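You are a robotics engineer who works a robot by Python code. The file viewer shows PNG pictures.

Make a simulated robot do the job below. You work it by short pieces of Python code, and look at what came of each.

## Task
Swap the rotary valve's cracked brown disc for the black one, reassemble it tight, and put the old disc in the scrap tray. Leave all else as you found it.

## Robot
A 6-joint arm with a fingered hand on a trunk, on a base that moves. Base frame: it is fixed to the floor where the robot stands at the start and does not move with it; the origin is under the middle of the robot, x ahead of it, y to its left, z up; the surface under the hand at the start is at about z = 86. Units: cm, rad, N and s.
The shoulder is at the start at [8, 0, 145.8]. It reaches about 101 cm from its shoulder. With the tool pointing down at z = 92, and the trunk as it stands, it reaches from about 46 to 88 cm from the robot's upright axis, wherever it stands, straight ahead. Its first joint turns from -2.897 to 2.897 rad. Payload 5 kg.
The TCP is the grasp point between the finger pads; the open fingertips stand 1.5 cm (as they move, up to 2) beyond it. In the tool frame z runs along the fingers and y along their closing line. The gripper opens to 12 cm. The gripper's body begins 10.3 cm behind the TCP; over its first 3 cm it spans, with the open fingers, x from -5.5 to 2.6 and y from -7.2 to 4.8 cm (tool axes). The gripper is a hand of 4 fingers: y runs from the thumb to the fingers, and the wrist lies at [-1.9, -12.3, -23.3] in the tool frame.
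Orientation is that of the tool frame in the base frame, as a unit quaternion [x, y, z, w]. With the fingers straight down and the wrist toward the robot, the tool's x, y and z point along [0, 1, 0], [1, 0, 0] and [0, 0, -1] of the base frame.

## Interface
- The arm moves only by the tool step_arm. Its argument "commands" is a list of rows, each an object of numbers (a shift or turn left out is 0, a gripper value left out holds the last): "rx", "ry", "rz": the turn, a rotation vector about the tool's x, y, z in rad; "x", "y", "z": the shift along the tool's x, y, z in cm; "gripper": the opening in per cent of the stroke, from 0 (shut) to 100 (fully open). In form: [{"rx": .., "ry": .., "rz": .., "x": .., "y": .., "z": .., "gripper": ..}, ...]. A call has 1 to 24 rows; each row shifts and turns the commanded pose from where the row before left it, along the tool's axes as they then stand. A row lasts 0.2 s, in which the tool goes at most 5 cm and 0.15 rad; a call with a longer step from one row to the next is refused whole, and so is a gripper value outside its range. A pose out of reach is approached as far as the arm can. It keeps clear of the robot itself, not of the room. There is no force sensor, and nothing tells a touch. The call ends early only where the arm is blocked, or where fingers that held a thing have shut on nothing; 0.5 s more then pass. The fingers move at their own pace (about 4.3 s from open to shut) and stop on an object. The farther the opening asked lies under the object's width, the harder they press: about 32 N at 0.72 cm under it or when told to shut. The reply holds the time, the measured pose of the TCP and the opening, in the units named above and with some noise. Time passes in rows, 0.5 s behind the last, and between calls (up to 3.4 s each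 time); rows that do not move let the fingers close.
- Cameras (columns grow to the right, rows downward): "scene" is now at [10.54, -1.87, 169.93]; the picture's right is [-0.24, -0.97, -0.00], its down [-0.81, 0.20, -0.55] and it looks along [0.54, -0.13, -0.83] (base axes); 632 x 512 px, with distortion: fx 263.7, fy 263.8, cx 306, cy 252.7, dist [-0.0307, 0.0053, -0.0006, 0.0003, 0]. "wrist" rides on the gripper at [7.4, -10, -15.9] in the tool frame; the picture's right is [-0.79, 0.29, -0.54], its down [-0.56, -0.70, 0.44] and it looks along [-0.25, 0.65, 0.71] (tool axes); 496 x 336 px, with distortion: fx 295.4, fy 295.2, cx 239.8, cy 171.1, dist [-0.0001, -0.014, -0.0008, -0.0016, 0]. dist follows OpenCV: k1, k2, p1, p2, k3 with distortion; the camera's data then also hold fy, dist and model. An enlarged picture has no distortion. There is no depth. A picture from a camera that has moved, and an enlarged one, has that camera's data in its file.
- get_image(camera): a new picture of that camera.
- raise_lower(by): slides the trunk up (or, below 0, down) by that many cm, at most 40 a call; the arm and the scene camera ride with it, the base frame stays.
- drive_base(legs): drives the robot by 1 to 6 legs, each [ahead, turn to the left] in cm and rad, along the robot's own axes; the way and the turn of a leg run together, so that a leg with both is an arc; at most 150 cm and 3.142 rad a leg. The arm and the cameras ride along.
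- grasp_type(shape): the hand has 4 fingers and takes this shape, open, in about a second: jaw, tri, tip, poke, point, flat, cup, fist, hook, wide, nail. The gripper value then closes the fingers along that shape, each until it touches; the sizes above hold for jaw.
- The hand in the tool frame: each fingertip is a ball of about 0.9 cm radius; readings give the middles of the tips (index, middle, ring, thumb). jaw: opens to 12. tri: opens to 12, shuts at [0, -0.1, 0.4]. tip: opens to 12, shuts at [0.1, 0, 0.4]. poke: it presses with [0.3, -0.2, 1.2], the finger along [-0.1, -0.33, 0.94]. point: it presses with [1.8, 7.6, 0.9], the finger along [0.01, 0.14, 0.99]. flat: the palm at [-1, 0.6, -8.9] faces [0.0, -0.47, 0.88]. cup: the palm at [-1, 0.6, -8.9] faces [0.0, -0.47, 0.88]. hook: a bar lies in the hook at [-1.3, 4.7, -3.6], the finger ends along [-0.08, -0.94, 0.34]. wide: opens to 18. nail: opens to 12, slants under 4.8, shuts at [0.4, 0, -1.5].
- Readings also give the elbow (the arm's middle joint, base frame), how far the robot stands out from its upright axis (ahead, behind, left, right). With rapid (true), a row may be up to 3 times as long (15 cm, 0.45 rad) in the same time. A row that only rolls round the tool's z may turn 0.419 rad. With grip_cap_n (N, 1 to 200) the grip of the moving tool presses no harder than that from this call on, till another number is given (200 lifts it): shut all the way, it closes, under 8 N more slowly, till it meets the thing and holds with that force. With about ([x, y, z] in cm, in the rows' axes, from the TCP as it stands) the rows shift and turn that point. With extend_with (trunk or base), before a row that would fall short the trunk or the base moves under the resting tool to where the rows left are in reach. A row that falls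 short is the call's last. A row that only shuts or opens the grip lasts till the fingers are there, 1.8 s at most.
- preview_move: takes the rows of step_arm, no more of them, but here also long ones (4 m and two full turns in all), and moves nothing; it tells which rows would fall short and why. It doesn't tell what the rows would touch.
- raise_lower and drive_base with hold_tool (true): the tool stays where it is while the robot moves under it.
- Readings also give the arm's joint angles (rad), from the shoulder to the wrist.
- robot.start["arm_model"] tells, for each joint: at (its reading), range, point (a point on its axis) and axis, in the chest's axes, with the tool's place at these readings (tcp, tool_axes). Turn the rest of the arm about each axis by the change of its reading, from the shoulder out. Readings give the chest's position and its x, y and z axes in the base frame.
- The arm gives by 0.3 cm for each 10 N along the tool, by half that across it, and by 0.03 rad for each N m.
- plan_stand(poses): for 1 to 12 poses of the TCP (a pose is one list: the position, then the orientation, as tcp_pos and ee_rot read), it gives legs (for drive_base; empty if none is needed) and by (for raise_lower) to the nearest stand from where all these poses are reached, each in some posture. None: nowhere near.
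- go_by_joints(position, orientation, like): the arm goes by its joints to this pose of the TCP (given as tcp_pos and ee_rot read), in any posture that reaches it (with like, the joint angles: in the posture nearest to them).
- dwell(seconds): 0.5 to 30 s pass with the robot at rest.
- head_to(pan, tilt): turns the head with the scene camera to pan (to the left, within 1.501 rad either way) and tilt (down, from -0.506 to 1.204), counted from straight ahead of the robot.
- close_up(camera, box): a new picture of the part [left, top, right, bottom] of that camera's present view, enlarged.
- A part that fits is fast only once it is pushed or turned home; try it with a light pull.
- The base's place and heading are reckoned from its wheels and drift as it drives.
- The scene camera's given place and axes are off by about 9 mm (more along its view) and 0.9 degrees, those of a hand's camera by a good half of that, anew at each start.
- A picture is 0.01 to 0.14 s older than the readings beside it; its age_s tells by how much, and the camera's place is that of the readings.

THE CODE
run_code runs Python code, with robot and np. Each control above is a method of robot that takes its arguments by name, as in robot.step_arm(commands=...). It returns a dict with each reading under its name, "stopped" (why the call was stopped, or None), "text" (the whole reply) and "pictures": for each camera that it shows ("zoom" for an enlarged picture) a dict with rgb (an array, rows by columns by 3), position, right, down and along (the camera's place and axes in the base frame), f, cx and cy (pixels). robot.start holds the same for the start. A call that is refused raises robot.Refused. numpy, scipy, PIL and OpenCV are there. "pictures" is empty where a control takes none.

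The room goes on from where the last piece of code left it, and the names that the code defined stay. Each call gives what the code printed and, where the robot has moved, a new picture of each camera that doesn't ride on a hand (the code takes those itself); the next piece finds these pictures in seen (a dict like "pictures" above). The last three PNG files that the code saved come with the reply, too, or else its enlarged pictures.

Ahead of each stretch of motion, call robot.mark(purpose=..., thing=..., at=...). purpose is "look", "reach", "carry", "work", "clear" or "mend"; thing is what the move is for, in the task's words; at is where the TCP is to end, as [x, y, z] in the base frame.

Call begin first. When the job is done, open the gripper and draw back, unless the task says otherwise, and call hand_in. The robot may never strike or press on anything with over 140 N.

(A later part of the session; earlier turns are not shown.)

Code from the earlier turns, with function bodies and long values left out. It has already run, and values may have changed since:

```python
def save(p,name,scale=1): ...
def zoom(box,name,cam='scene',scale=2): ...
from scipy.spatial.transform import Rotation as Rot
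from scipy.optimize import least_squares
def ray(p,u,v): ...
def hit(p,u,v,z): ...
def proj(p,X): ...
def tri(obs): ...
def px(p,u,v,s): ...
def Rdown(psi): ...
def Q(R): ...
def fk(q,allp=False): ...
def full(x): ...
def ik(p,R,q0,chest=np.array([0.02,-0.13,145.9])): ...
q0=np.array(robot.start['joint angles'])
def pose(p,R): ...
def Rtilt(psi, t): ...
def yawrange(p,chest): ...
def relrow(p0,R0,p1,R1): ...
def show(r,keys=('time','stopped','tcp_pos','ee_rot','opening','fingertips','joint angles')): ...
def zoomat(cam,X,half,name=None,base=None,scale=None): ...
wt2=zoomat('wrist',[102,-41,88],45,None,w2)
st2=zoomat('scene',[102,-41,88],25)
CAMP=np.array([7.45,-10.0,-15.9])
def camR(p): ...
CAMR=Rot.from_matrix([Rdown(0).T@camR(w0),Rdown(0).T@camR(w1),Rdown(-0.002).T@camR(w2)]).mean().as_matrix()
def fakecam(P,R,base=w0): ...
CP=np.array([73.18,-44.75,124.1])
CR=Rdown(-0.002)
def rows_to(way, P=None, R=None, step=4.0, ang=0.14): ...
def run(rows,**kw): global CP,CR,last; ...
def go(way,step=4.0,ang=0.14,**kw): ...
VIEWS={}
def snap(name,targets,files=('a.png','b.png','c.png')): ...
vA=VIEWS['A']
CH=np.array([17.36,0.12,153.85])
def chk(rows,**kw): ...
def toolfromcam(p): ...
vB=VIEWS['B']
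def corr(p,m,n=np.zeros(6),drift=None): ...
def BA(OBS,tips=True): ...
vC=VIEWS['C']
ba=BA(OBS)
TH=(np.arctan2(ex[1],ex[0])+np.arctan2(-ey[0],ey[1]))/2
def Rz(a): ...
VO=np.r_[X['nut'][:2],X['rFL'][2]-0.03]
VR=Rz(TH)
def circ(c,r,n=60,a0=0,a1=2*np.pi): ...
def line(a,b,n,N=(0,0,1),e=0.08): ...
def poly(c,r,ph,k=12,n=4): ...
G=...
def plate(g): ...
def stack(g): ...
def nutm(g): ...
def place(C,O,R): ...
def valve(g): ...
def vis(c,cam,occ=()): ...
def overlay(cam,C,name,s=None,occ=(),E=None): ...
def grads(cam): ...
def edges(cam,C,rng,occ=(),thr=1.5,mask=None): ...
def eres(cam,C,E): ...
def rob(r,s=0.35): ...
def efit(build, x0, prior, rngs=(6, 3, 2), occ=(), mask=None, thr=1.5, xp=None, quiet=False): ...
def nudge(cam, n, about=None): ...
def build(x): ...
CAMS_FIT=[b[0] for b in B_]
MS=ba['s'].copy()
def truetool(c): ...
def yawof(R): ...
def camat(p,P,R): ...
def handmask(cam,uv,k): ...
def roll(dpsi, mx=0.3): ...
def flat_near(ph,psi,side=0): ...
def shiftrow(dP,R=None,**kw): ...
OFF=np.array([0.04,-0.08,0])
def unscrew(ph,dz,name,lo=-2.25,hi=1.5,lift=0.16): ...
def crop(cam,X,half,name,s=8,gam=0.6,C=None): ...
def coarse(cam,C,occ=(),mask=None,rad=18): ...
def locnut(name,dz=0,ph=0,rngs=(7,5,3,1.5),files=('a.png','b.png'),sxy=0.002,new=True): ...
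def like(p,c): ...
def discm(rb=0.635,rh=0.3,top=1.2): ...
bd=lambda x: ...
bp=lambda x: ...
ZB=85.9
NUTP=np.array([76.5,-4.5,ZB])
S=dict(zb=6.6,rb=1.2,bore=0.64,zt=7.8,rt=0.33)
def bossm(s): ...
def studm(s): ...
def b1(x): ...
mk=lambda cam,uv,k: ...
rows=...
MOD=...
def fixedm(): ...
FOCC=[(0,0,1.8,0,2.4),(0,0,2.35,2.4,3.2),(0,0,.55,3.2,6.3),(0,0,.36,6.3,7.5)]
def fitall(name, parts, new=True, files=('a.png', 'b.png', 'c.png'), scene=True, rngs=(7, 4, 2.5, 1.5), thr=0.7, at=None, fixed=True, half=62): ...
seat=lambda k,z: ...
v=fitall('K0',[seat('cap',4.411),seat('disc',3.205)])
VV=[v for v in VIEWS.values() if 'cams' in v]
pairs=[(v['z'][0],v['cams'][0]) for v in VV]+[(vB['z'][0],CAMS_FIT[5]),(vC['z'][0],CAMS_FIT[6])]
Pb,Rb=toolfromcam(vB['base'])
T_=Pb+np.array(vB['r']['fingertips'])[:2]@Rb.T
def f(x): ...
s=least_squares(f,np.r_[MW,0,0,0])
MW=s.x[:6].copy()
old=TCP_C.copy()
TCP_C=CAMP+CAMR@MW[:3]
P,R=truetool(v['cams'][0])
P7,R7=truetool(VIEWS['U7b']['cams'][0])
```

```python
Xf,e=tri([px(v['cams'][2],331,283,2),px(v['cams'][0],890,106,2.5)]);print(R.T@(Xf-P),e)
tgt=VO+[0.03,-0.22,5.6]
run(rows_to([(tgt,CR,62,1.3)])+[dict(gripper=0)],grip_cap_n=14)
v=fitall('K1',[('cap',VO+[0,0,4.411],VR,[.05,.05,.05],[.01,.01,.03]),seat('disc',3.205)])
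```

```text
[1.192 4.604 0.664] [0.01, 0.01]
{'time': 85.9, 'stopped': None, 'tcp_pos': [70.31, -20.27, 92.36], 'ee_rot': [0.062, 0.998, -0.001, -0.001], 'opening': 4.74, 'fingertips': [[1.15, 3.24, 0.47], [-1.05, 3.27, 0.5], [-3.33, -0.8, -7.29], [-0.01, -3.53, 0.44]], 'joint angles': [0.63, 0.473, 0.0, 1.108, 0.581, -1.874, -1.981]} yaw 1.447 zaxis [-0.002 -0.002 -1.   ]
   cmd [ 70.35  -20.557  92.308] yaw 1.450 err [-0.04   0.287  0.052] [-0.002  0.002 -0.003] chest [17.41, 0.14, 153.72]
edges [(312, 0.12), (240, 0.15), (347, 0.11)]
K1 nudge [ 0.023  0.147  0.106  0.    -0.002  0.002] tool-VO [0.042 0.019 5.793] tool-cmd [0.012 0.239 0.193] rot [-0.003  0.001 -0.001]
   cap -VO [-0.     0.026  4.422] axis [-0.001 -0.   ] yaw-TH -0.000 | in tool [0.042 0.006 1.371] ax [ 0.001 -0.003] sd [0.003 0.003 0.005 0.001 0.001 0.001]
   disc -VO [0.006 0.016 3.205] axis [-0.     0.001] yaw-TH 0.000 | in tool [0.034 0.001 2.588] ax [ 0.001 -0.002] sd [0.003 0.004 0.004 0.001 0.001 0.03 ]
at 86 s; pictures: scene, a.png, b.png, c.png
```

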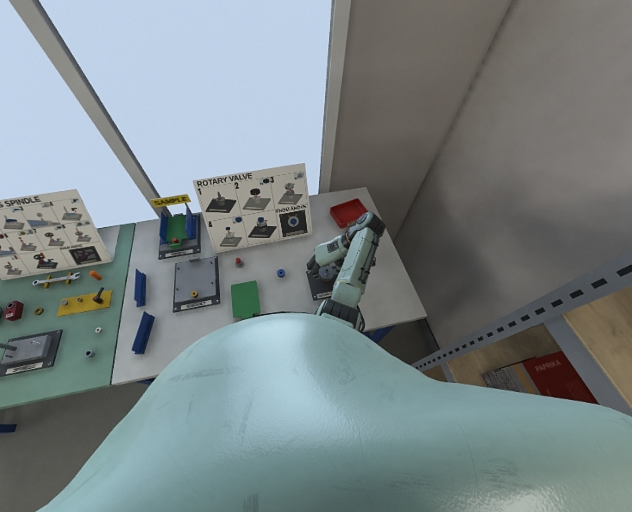

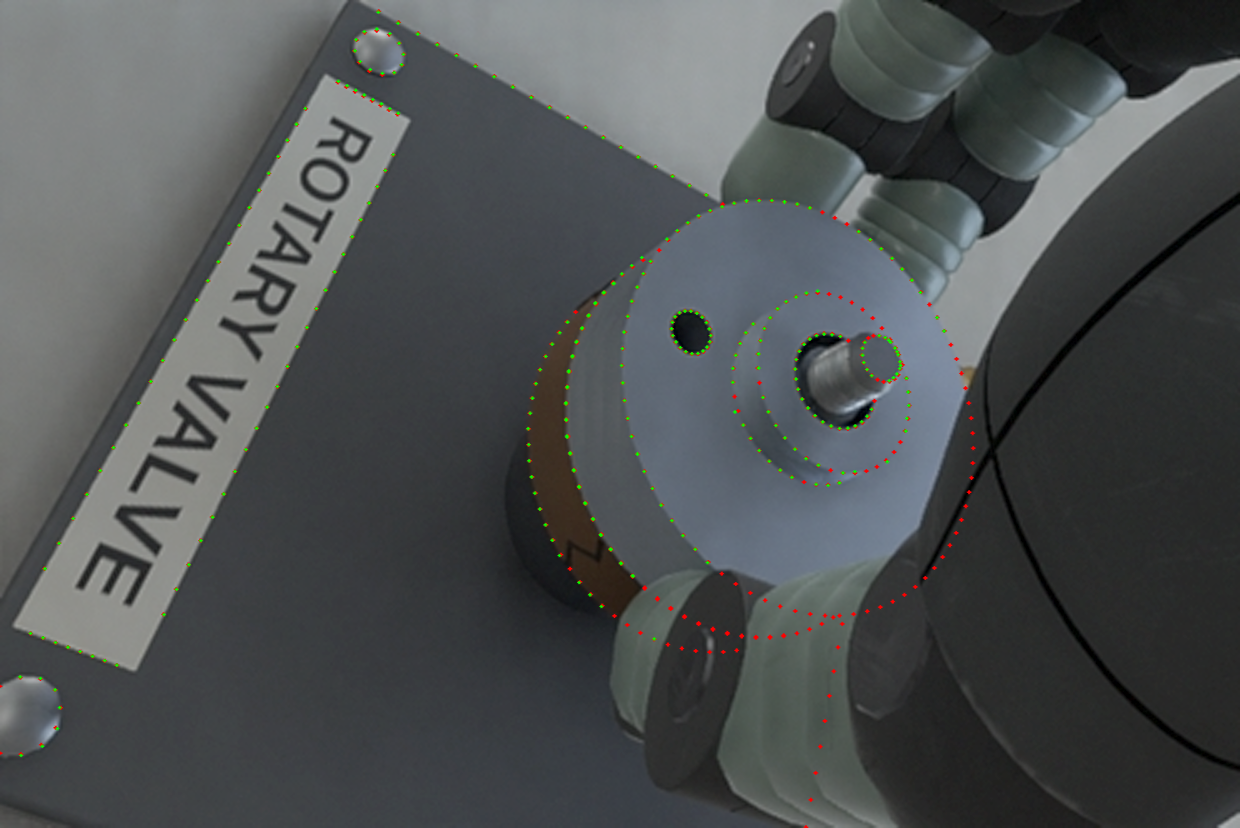

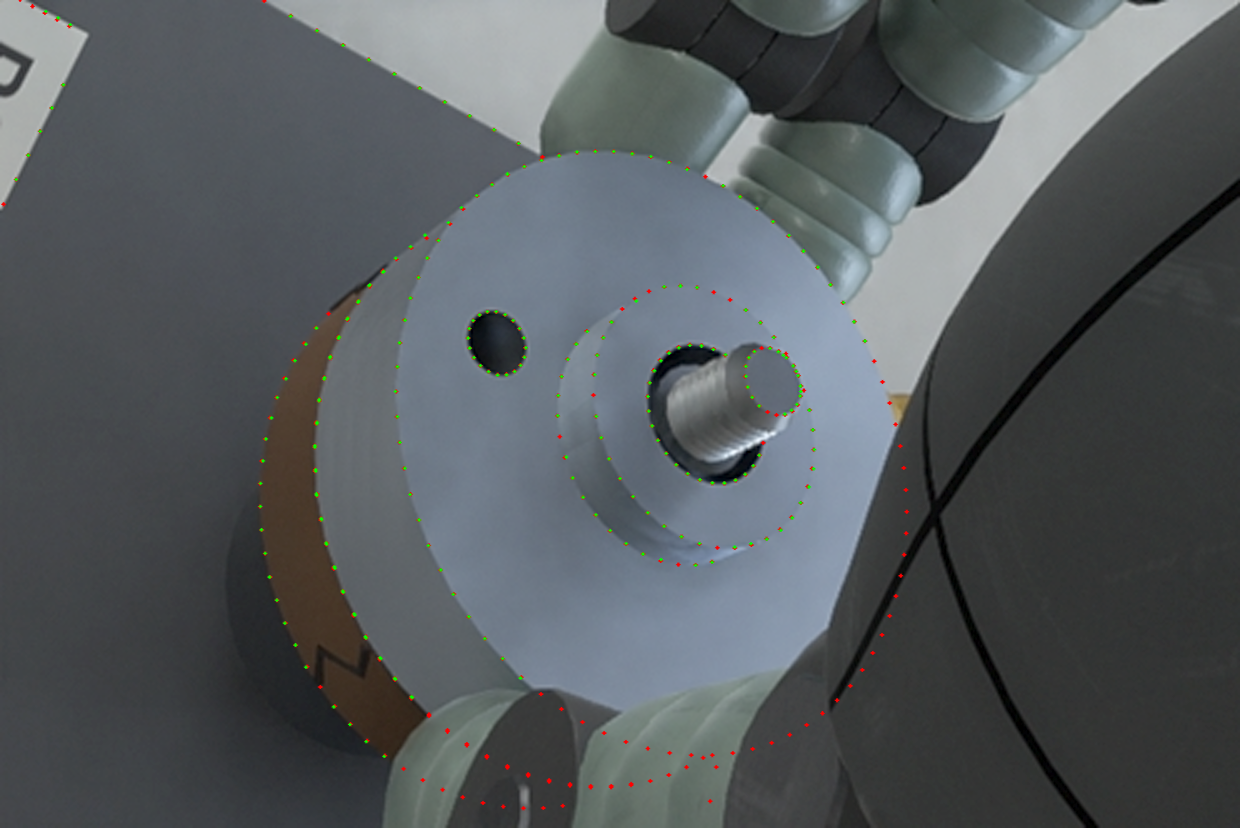

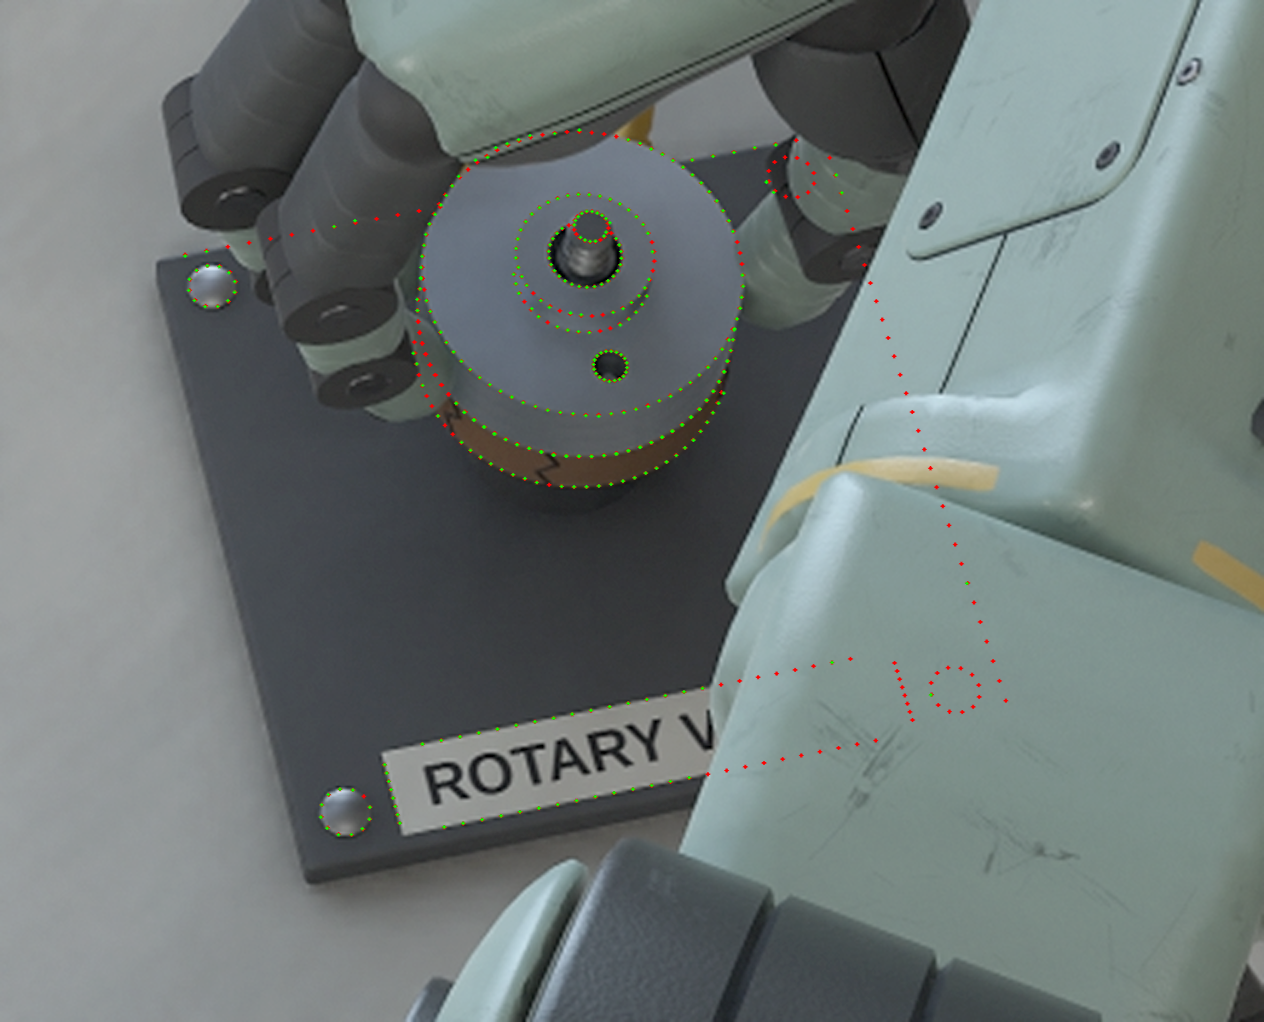

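```python
TCP_C=TCP_C+[-0.04,-0.04,-0.15];MW[:3]=CAMR.T@(TCP_C-CAMP)
CAPP=np.array([67.5,-4.0,ZB])
robot.mark(purpose='carry',thing='silver cap (lift off and set aside on the bench)',at=[67.5,-4.2,87.3])
run([dict(z=-a) for a in (0.25,0.4,0.5,0.6,0.7,0.9,0.9)])
v=fitall('K2',[('cap',VO+[0,0,4.411+4.25],VR,[.2,.2,.2],[.02,.02,.03]),seat('disc',3.205)])
```

```text
{'time': 87.7, 'stopped': None, 'tcp_pos': [70.33, -20.51, 96.58], 'ee_rot': [0.061, 0.998, -0.001, -0.001], 'opening': 4.71, 'fingertips': [[1.15, 3.24, 0.47], [-1.05, 3.27, 0.5], [-3.32, -0.63, -7.74], [-0.01, -3.53, 0.44]], 'joint angles': [0.632, 0.469, 0.0, 1.237, 0.606, -1.979, -1.908]} yaw 1.449 zaxis [-0.002 -0.002 -1.   ]
   cmd [ 70.35  -20.557  96.558] yaw 1.450 err [-0.02   0.047  0.022] [-0.002  0.002 -0.001] chest [17.41, 0.12, 153.72]
edges [(349, 0.1), (250, 0.15), (360, 0.13)]
K2 nudge [-0.053  0.177 -0.048  0.002 -0.005  0.   ] tool-VO [ 0.003 -0.037  9.836] tool-cmd [-0.027  0.183 -0.014] rot [-0.004 -0.003 -0.002]
   cap -VO [-0.011 -0.079  8.611] axis [ 0.013 -0.   ] yaw-TH 0.002 | in tool [ 0.013 -0.038  1.226] ax [-0.016 -0.002] sd [0.009 0.01  0.012 0.001 0.001 0.001]
   disc -VO [0.002 0.003 3.202] axis [-0.001 -0.   ] yaw-TH 0.005 | in tool [0.027 0.064 6.635] ax [-0.002 -0.004] sd [0.005 0.006 0.005 0.001 0.001 0.002]
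at 88 s; pictures: scene, a.png, b.png, c.png
```

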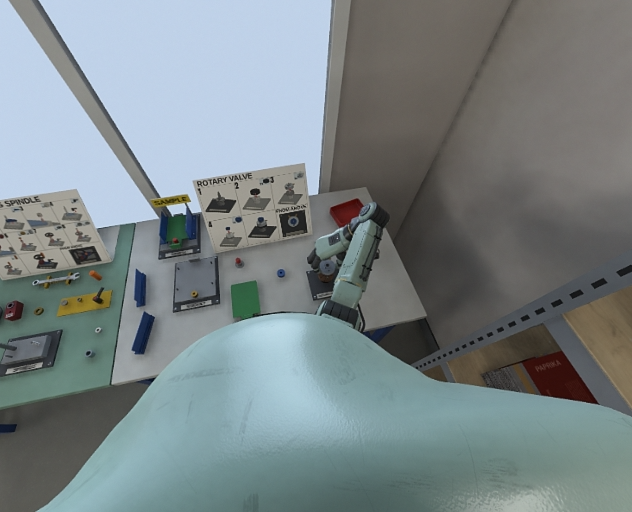

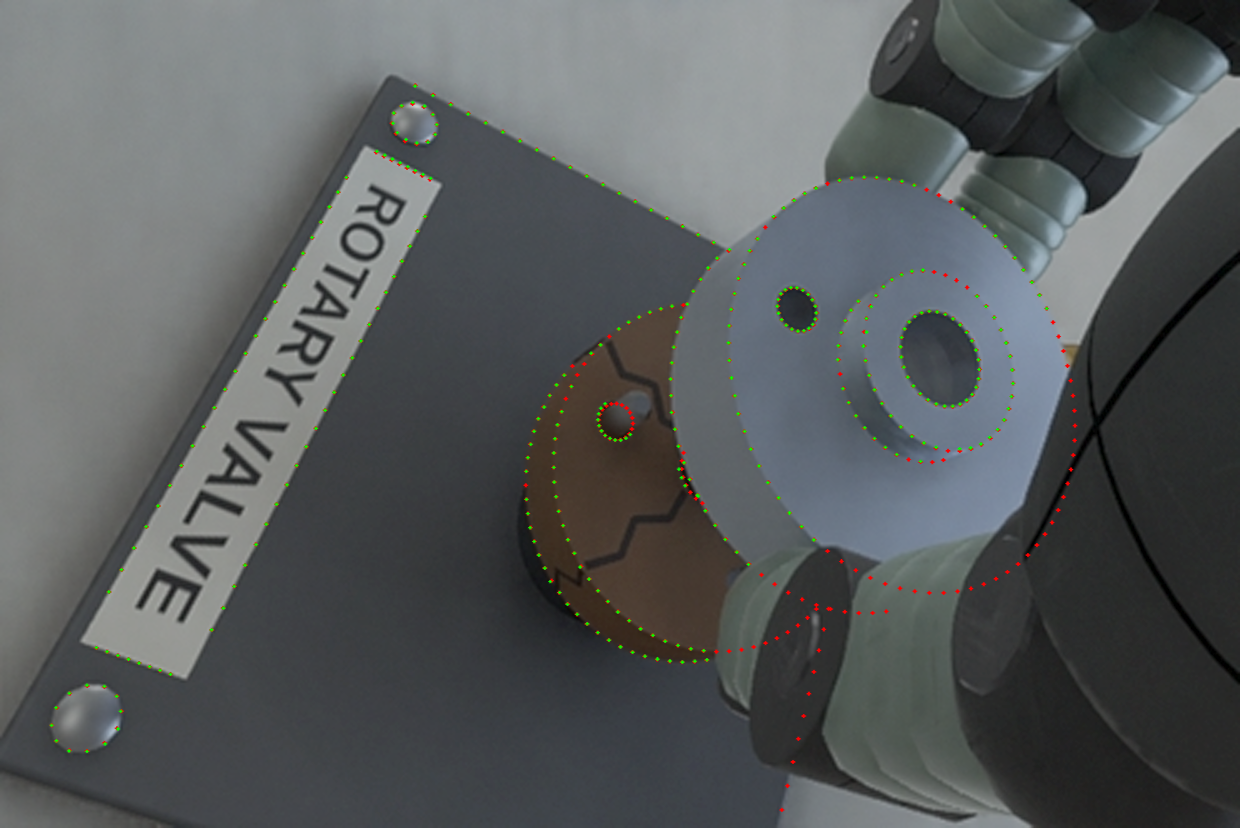

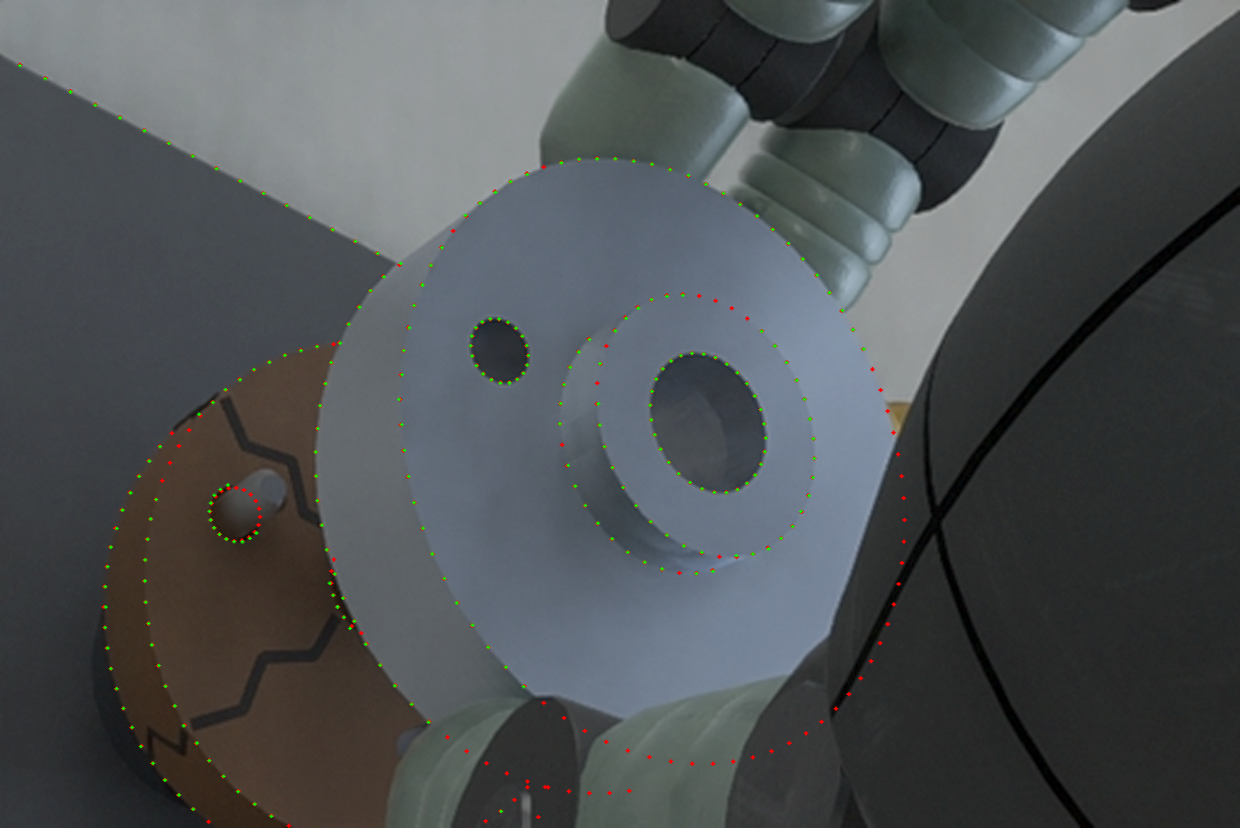

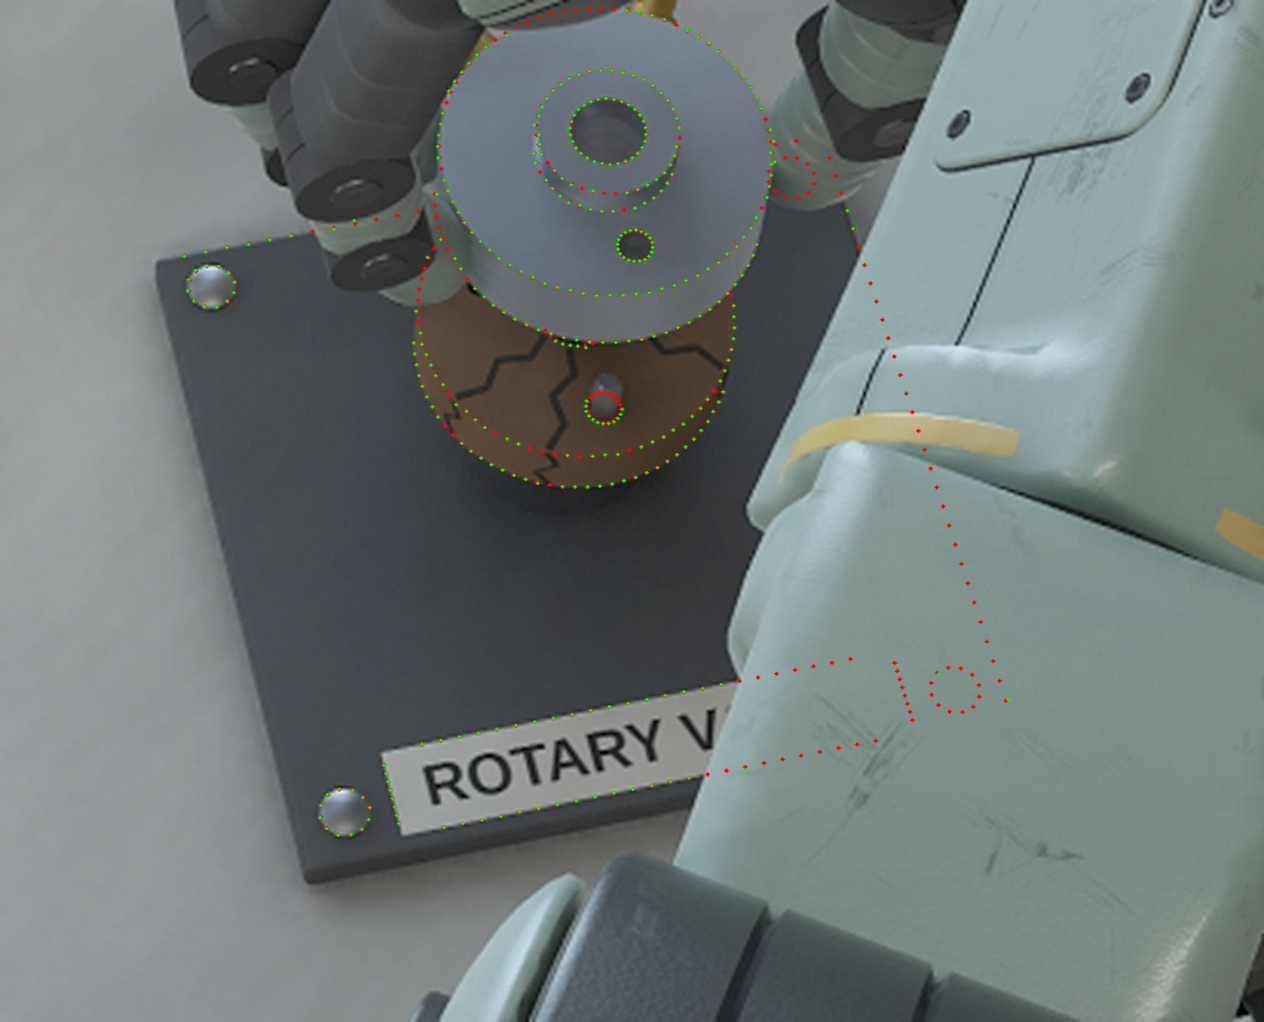

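```python
rows=rows_to([(CP+[0,1.5,0.5],Rdown(1.42),None),([69,-12,97],Rdown(1.35),None,3.2),([68,-6.5,94.5],Rdown(1.33),None,3.2),([67.5,-4.3,91],Rdown(1.33),None,2.2),([67.5,-4.2,88],Rdown(1.33),None,1.5),([67.5,-4.2,87.22],Rdown(1.33),None,0.4)])
if chk(rows):
    run(rows)
    robot.mark(purpose='clear',thing='silver cap',at=[67.5,-4.2,90.7])
    run([dict(gripper=62)]+rows_to([(CP+[0,0,3.5],CR,62,1.8)]))
    vK3=fitall('K3',[('cap',CAPP,Rz(TH-0.12),[.5,.5,.15],[.002,.002,.1])],fixed=False)
```

```text
preview: every row is in reach
{'time': 90.4, 'stopped': None, 'tcp_pos': [67.4, -4.1, 87.45], 'ee_rot': [0.119, 0.993, 0.001, 0.0], 'opening': 4.71, 'fingertips': [[1.15, 3.24, 0.47], [-1.05, 3.27, 0.5], [-3.32, -0.63, -7.74], [-0.01, -3.53, 0.44]], 'joint angles': [0.389, 0.157, 0.0, 1.428, 0.644, -1.67, -1.681]} yaw 1.332 zaxis [ 0.     0.002 -1.   ]
   cmd [67.5  -4.2  87.22] yaw 1.330 err [-0.1   0.1   0.23] [ 0.002 -0.     0.002] chest [17.38, 0.13, 153.74]
{'time': 92.5, 'stopped': None, 'tcp_pos': [67.54, -4.13, 90.71], 'ee_rot': [0.119, 0.993, 0.0, 0.001], 'opening': 6.89, 'fingertips': [[1.11, 4.33, 0.5], [-1.14, 4.61, 0.44], [-3.24, -0.75, -6.65], [0.08, -4.21, 0.3]], 'joint angles': [0.387, 0.154, 0.0, 1.527, 0.651, -1.744, -1.621]} yaw 1.332 zaxis [ 0.002 -0.    -1.   ]
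   cmd [67.5  -4.2  90.72] yaw 1.330 err [ 0.04  0.07 -0.01] [-0.    -0.002  0.002] chest [17.4, 0.14, 153.72]
edges [(186, 0.12), (193, 0.1), (212, 0.09)]
K3 nudge [-0.041  0.088 -0.084  0.     0.    -0.001] tool-VO [-2.645 16.36   3.911] tool-cmd [ 0.175  0.223 -0.1  ] rot [ 0.002 -0.002 -0.   ]
   cap -VO [-2.815 16.184 -0.806] axis [-0.001 -0.   ] yaw-TH -0.111 | in tool [ 0.128 -0.22   4.717] ax [-0.     0.001] sd [0.111 0.104 0.089 0.002 0.002 0.003]
at 93 s; pictures: scene, a.png, b.png, c.png
```

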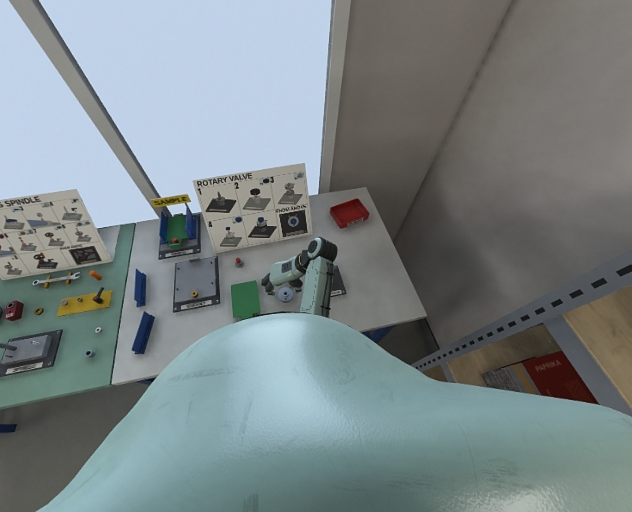

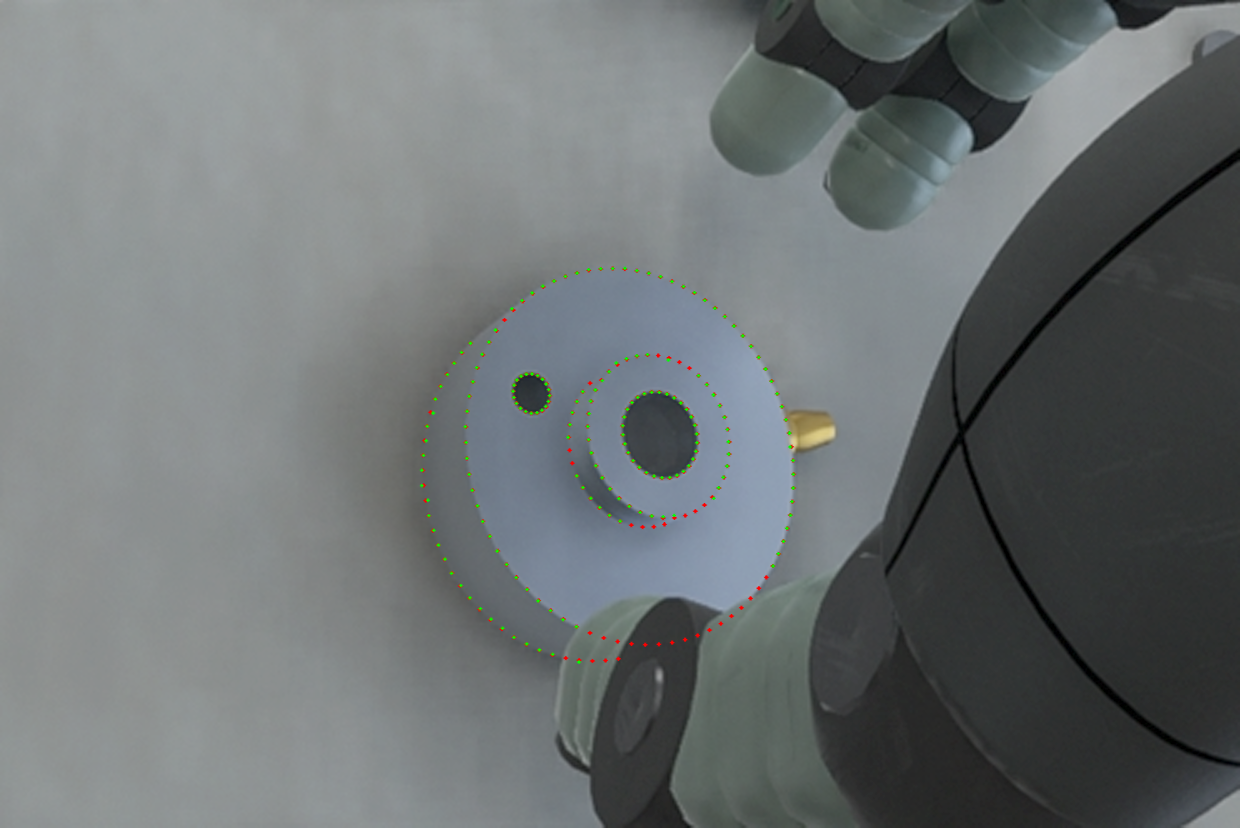

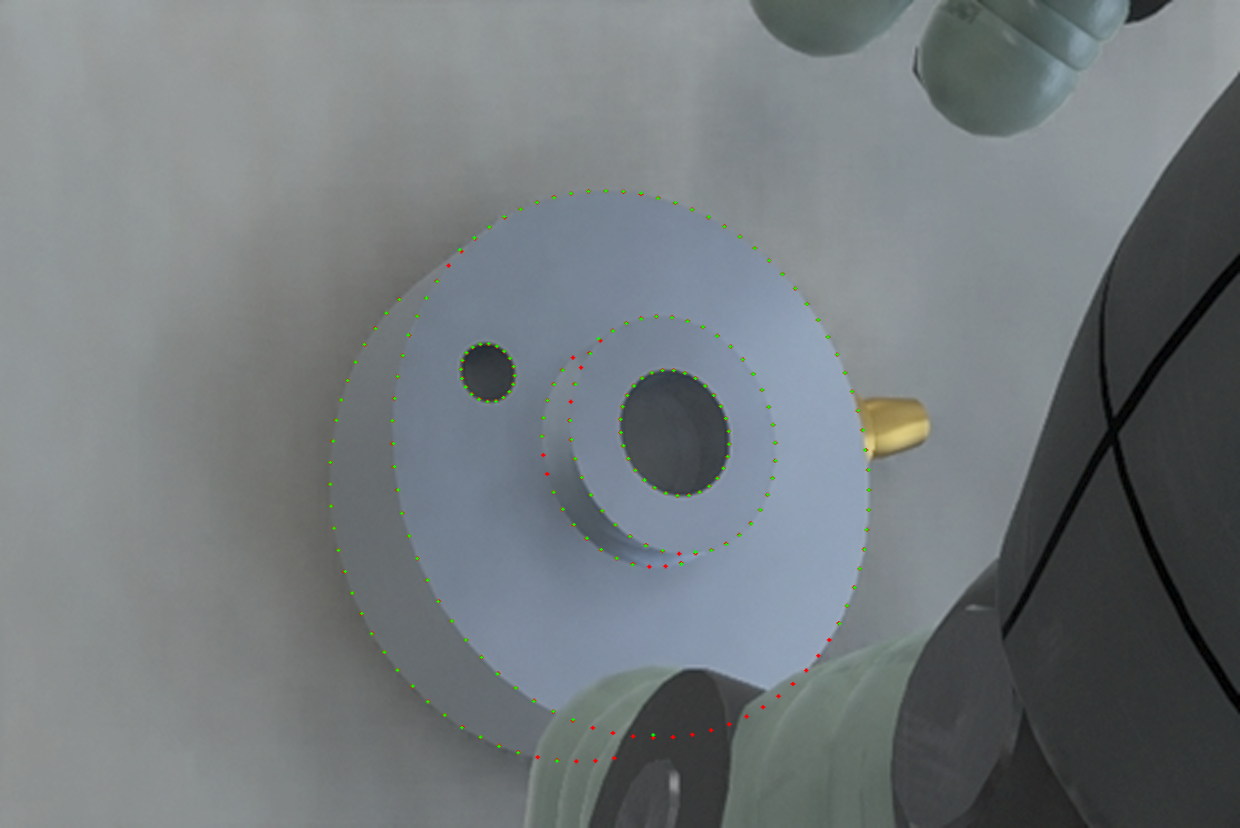

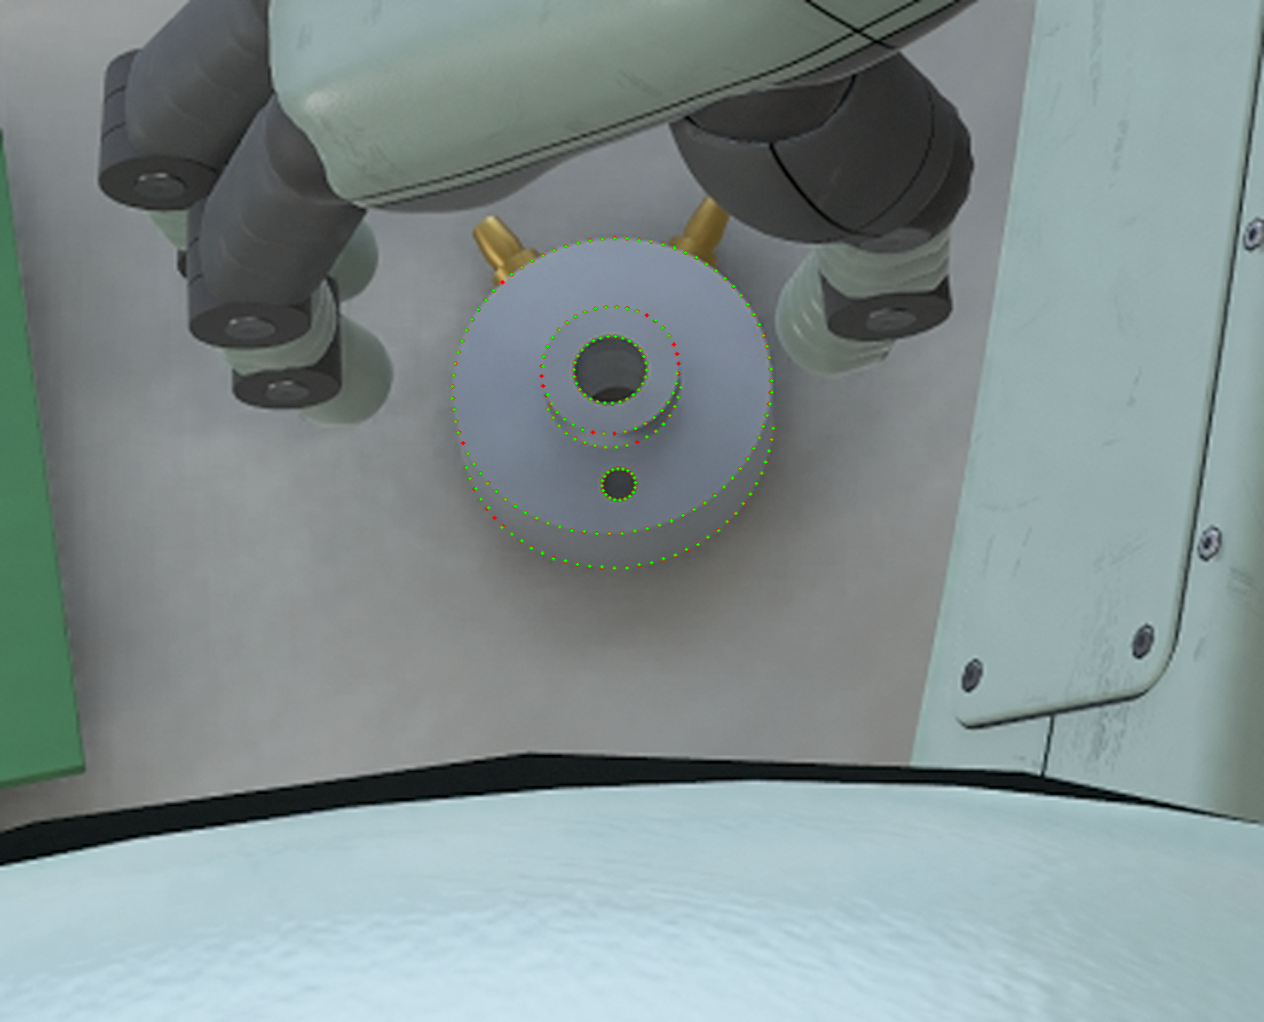

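```python
robot.mark(purpose='reach',thing='cracked brown disc',at=[70.35,-20.5,91.1])
rows=rows_to([([68,-7,94.8],Rdown(1.3),62,3.5),([69,-12,97.2],Rdown(1.27),62,3.5),([70.2,-19.2,97.0],Rdown(1.22),62,3),(VO+[0.04,-0.2,8.5],Rdown(1.2),62,2.5),(VO+[0.04,-0.2,4.35],Rdown(1.2),60,1.5)])
if chk(rows): run(rows)
v=fitall('O1',[seat('disc',3.205)],files=(None,'a.png','b.png'))
def rect(c,a,hx,hy,z):
    pts=[np.r_[c,z]+Rz(a)@[sx*hx,sy*hy,0] for sx,sy in ((-1,-1),(1,-1),(1,1),(-1,1))]
    return {'e%d'%i:line(pts[i],pts[(i+1)%4],20,e=.12)+('all',) for i in range(4)}
ct=[corr(wt2,ba['w'],ba['N']['w2']),corr(vA['z'][1],ba['w'],ba['N']['A']),corr(vB['z'][1],ba['w'],ba['N']['B']),corr(st2,ba['s'],ba['N']['s2'])]
for n,p in dict(FL=[(298,141),(168,331),(138,311),(203,400)],FR=[(866,413),(768,272),(683,152),(735,220)],NR=[(769,778),(971,634),(1041,488),(980,530)],NL=[(135,507),(385,768),(568,731),(417,733)]).items():
    print(n,tri([px(c,*q,2.5 if i<3 else 2) for i,(c,q) in enumerate(zip(ct,p))]))
print('floor FR',tri([px(c,*q,2.5 if i<3 else 2) for i,(c,q) in enumerate(zip(ct,[(805,474),(724,356),(668,264),(718,320)]))]))
overlay(ct[0],rect([99,-40.2],0.185,5,7.2,89.4),'c.png')
```

```text
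preview: every row is in reach
{'time': 95.2, 'stopped': None, 'tcp_pos': [70.16, -20.42, 91.08], 'ee_rot': [0.182, 0.983, 0.0, -0.001], 'opening': 7.19, 'fingertips': [[1.14, 4.46, 0.46], [-1.1, 4.57, 0.35], [-3.25, -0.82, -6.53], [-0.01, -4.62, 0.34]], 'joint angles': [0.661, 0.396, 0.0, 1.19, 0.625, -1.759, -1.796]} yaw 1.205 zaxis [-0.002  0.    -1.   ]
   cmd [ 70.36  -20.537  91.058] yaw 1.200 err [-0.2    0.117  0.022] [0.    0.002 0.005] chest [17.42, 0.12, 153.72]
edges [(209, 0.08), (123, 0.16), (244, 0.13)]
O1 nudge [ 0.006  0.27  -0.013  0.    -0.002  0.001] tool-VO [-0.108  0.08   4.298] tool-cmd [-0.148  0.28  -0.052] rot [-0.001  0.     0.004]
   disc -VO [0.001 0.008 3.209] axis [-0. -0.] yaw-TH 0.005 | in tool [-0.128 -0.027  1.089] ax [ 0.    -0.002] sd [0.003 0.003 0.004 0.001 0.001 0.002]
FL (array([102.63 , -32.202,  89.929]), [0.22, 0.08, 0.09, 0.07])
FR (array([105.866, -46.086,  89.06 ]), [0.02, 0.11, 0.08, 0.04])
NR (array([ 95.662, -48.015,  89.139]), [0.03, 0.11, 0.01, 0.09])
NL (array([ 93.218, -34.193,  89.054]), [0.08, 0.03, 0.04, 0.08])
floor FR (array([105.303, -45.899,  86.456]), [0.02, 0.04, 0.04, 0.04])
at 95 s; pictures: scene, a.png, b.png, c.png
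```

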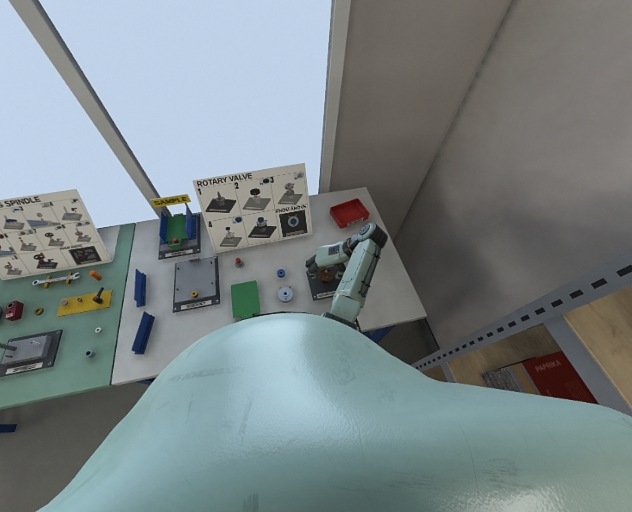

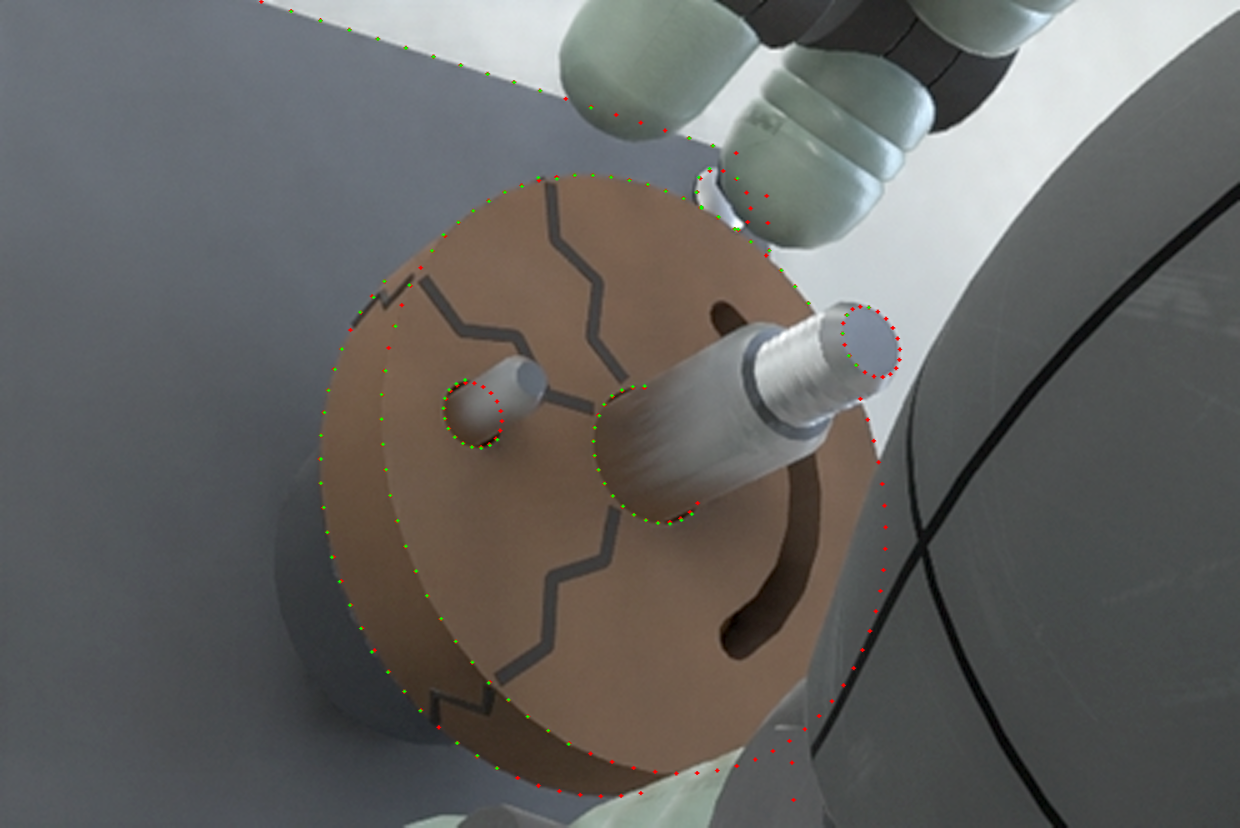

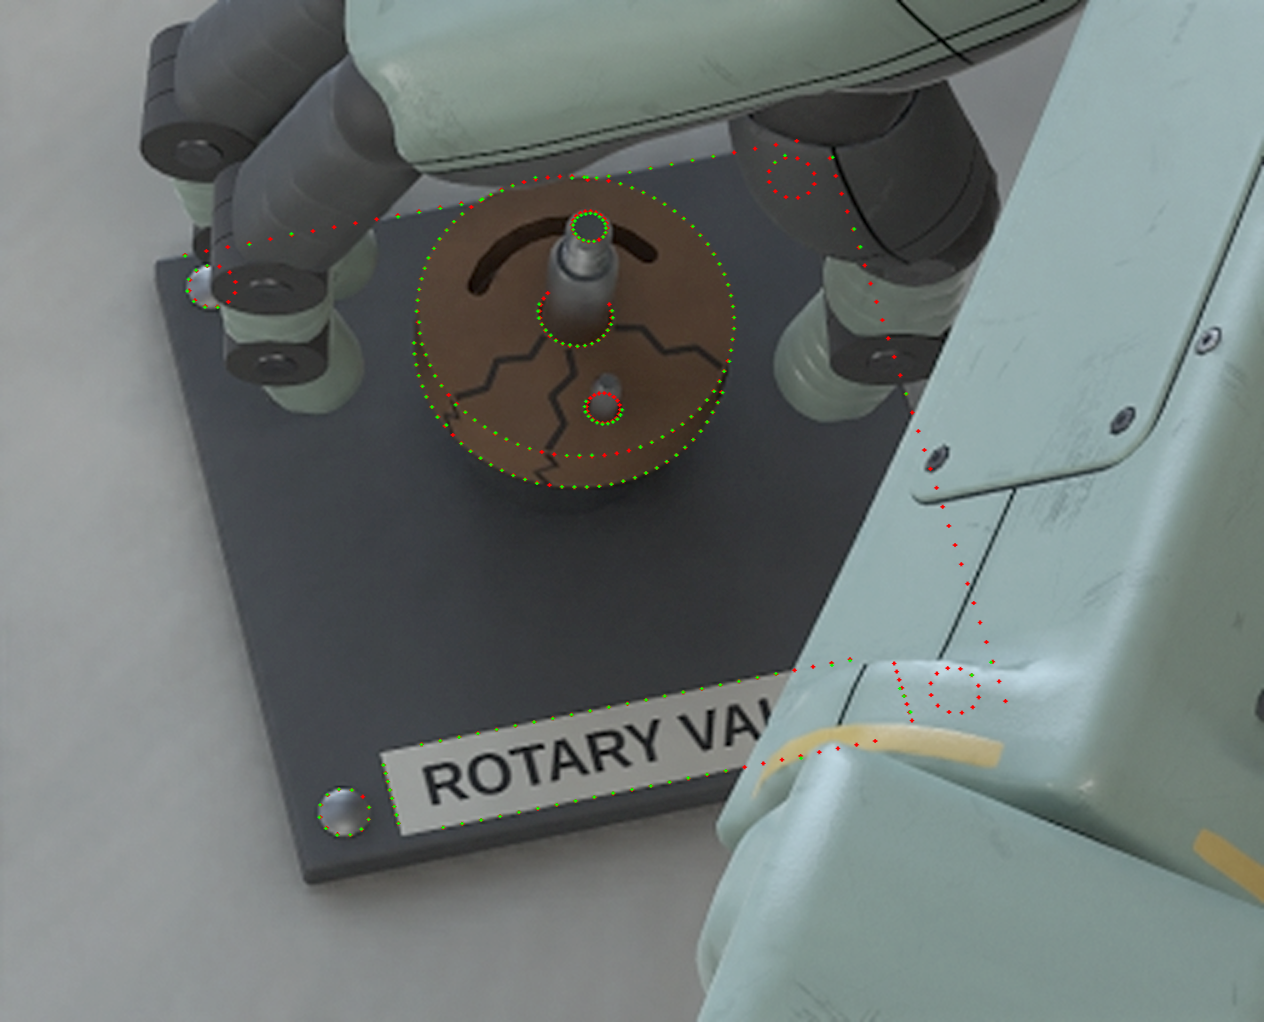

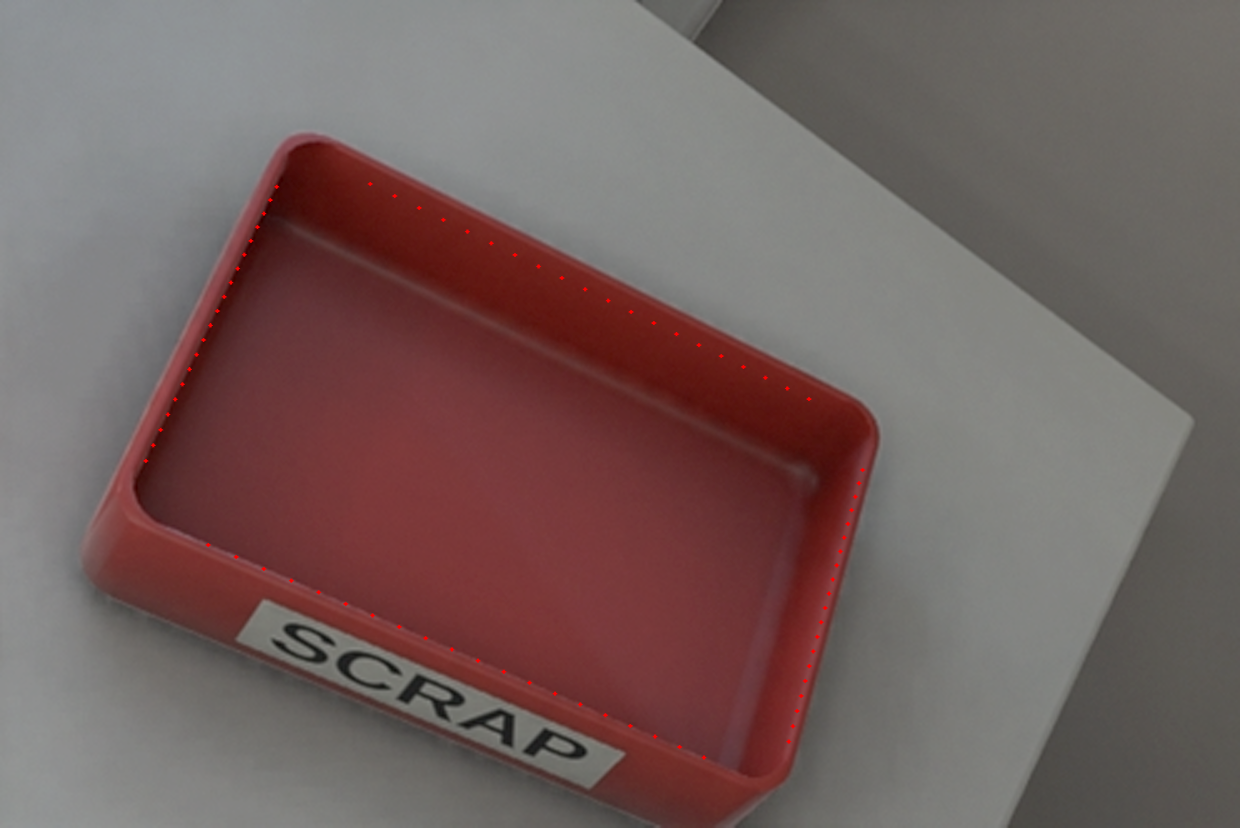

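```python
run([shiftrow([0.13,-0.05,0.05],gripper=50),dict(gripper=0)],grip_cap_n=14)
v=fitall('O2',[('disc',VO+[0,0,3.205],VR,[.05,.05,.05],[.01,.01,.03])],files=('a.png',))
robot.mark(purpose='carry',thing='cracked brown disc (to the scrap tray)',at=[99.5,-40,87.6])
run([dict(z=-a) for a in (0.25,0.4,0.5,0.6,0.6,0.7,0.8,0.9,0.9)])
v=fitall('O3',[('disc',VO+[0,0,3.205+5.65],VR,[.2,.2,.2],[.02,.02,.03])],files=('b.png',None,'c.png'))
for h in (-18,-22,-26):
    print(h,[(a,t,round(ik(np.array([99.5,-40,87.6]),Rtilt(a,t),q0,CH+[0,0,h])[1],2),round(ik(np.array([99.5,-40,87.6]),Rtilt(a,t),q0,CH+[0,0,h])[0][3],2)) for a in (-.5,-.8,-1.0) for t in (0,0.1)])
```

```text
{'time': 97.0, 'stopped': None, 'tcp_pos': [70.27, -20.44, 91.05], 'ee_rot': [0.182, 0.983, 0.0, 0.0], 'opening': 4.85, 'fingertips': [[1.11, 3.11, 0.4], [-1.15, 3.1, 0.46], [-3.29, -0.79, -7.22], [-0.1, -3.5, 0.27]], 'joint angles': [0.661, 0.4, 0.0, 1.189, 0.625, -1.759, -1.796]} yaw 1.205 zaxis [ 0.  0. -1.]
   cmd [ 70.49  -20.587  91.108] yaw 1.200 err [-0.22   0.147 -0.058] [0.    0.    0.005] chest [17.41, 0.14, 153.72]
edges [(202, 0.08), (119, 0.14), (247, 0.15)]
O2 nudge [-0.123  0.08  -0.057 -0.001 -0.002  0.002] tool-VO [0.002 0.025 4.398] tool-cmd [-0.168  0.275 -0.002] rot [-0.002 -0.001  0.003]
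   disc -VO [-0.02  -0.011  3.242] axis [ 0.003 -0.006] yaw-TH 0.005 | in tool [ 0.009 -0.04   1.156] ax [-0.006 -0.006] sd [0.004 0.003 0.006 0.002 0.001 0.002]
{'time': 99.2, 'stopped': None, 'tcp_pos': [70.24, -20.32, 96.94], 'ee_rot': [0.182, 0.983, 0.0, 0.0], 'opening': 4.75, 'fingertips': [[1.1, 3.19, 0.46], [-1.15, 3.1, 0.46], [-3.36, -0.61, -7.83], [-0.1, -3.5, 0.27]], 'joint angles': [0.661, 0.394, 0.0, 1.363, 0.651, -1.894, -1.691]} yaw 1.205 zaxis [ 0.  0. -1.]
   cmd [ 70.49  -20.587  96.758] yaw 1.200 err [-0.25   0.267  0.182] [0.    0.    0.005] chest [17.4, 0.13, 153.72]
edges [(208, 0.08), (126, 0.15), (234, 0.09)]
O3 nudge [-0.043  0.133 -0.001  0.005 -0.002  0.   ] tool-VO [-0.064  0.038 10.045] tool-cmd [-0.234  0.288 -0.005] rot [ 0.002 -0.003  0.003]
   disc -VO [-0.059 -0.004  8.846] axis [-0.018  0.003] yaw-TH 0.002 | in tool [-0.017 -0.041  1.199] ax [ 0.015 -0.001] sd [0.013 0.013 0.021 0.002 0.001 0.001]
-18 [(-0.5, 0, np.float64(0.97), np.float64(0.21)), (-0.5, 0.1, np.float64(0.0), np.float64(0.45)), (-0.8, 0, np.float64(0.96), np.float64(0.21)), (-0.8, 0.1, np.float64(0.0), np.float64(0.42)), (-1.0, 0, np.float64(1.52), np.float64(0.21)), (-1.0, 0.1, np.float64(0.39), np.float64(0.21))]
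-22 [(-0.5, 0, np.float64(0.0), np.float64(0.3)), (-0.5, 0.1, np.float64(0.0), np.float64(0.65)), (-0.8, 0, np.float64(0.0), np.float64(0.31)), (-0.8, 0.1, np.float64(0.0), np.float64(0.64)), (-1.0, 0, np.float64(0.49), np.float64(0.21)), (-1.0, 0.1, np.float64(0.0), np.float64(0.51))]
-26 [(-0.5, 0, np.float64(0.0), np.float64(0.55)), (-0.5, 0.1, np.float64(0.0), np.float64(0.77)), (-0.8, 0, np.float64(0.0), np.float64(0.55)), (-0.8, 0.1, np.float64(0.0), np.float64(0.76)), (-1.0, 0, np.float64(0.0), np.float64(0.42)), (-1.0, 0.1, np.float64(0.0), np.float64(0.67))]
at 99 s; pictures: scene, a.png, b.png, c.png
```

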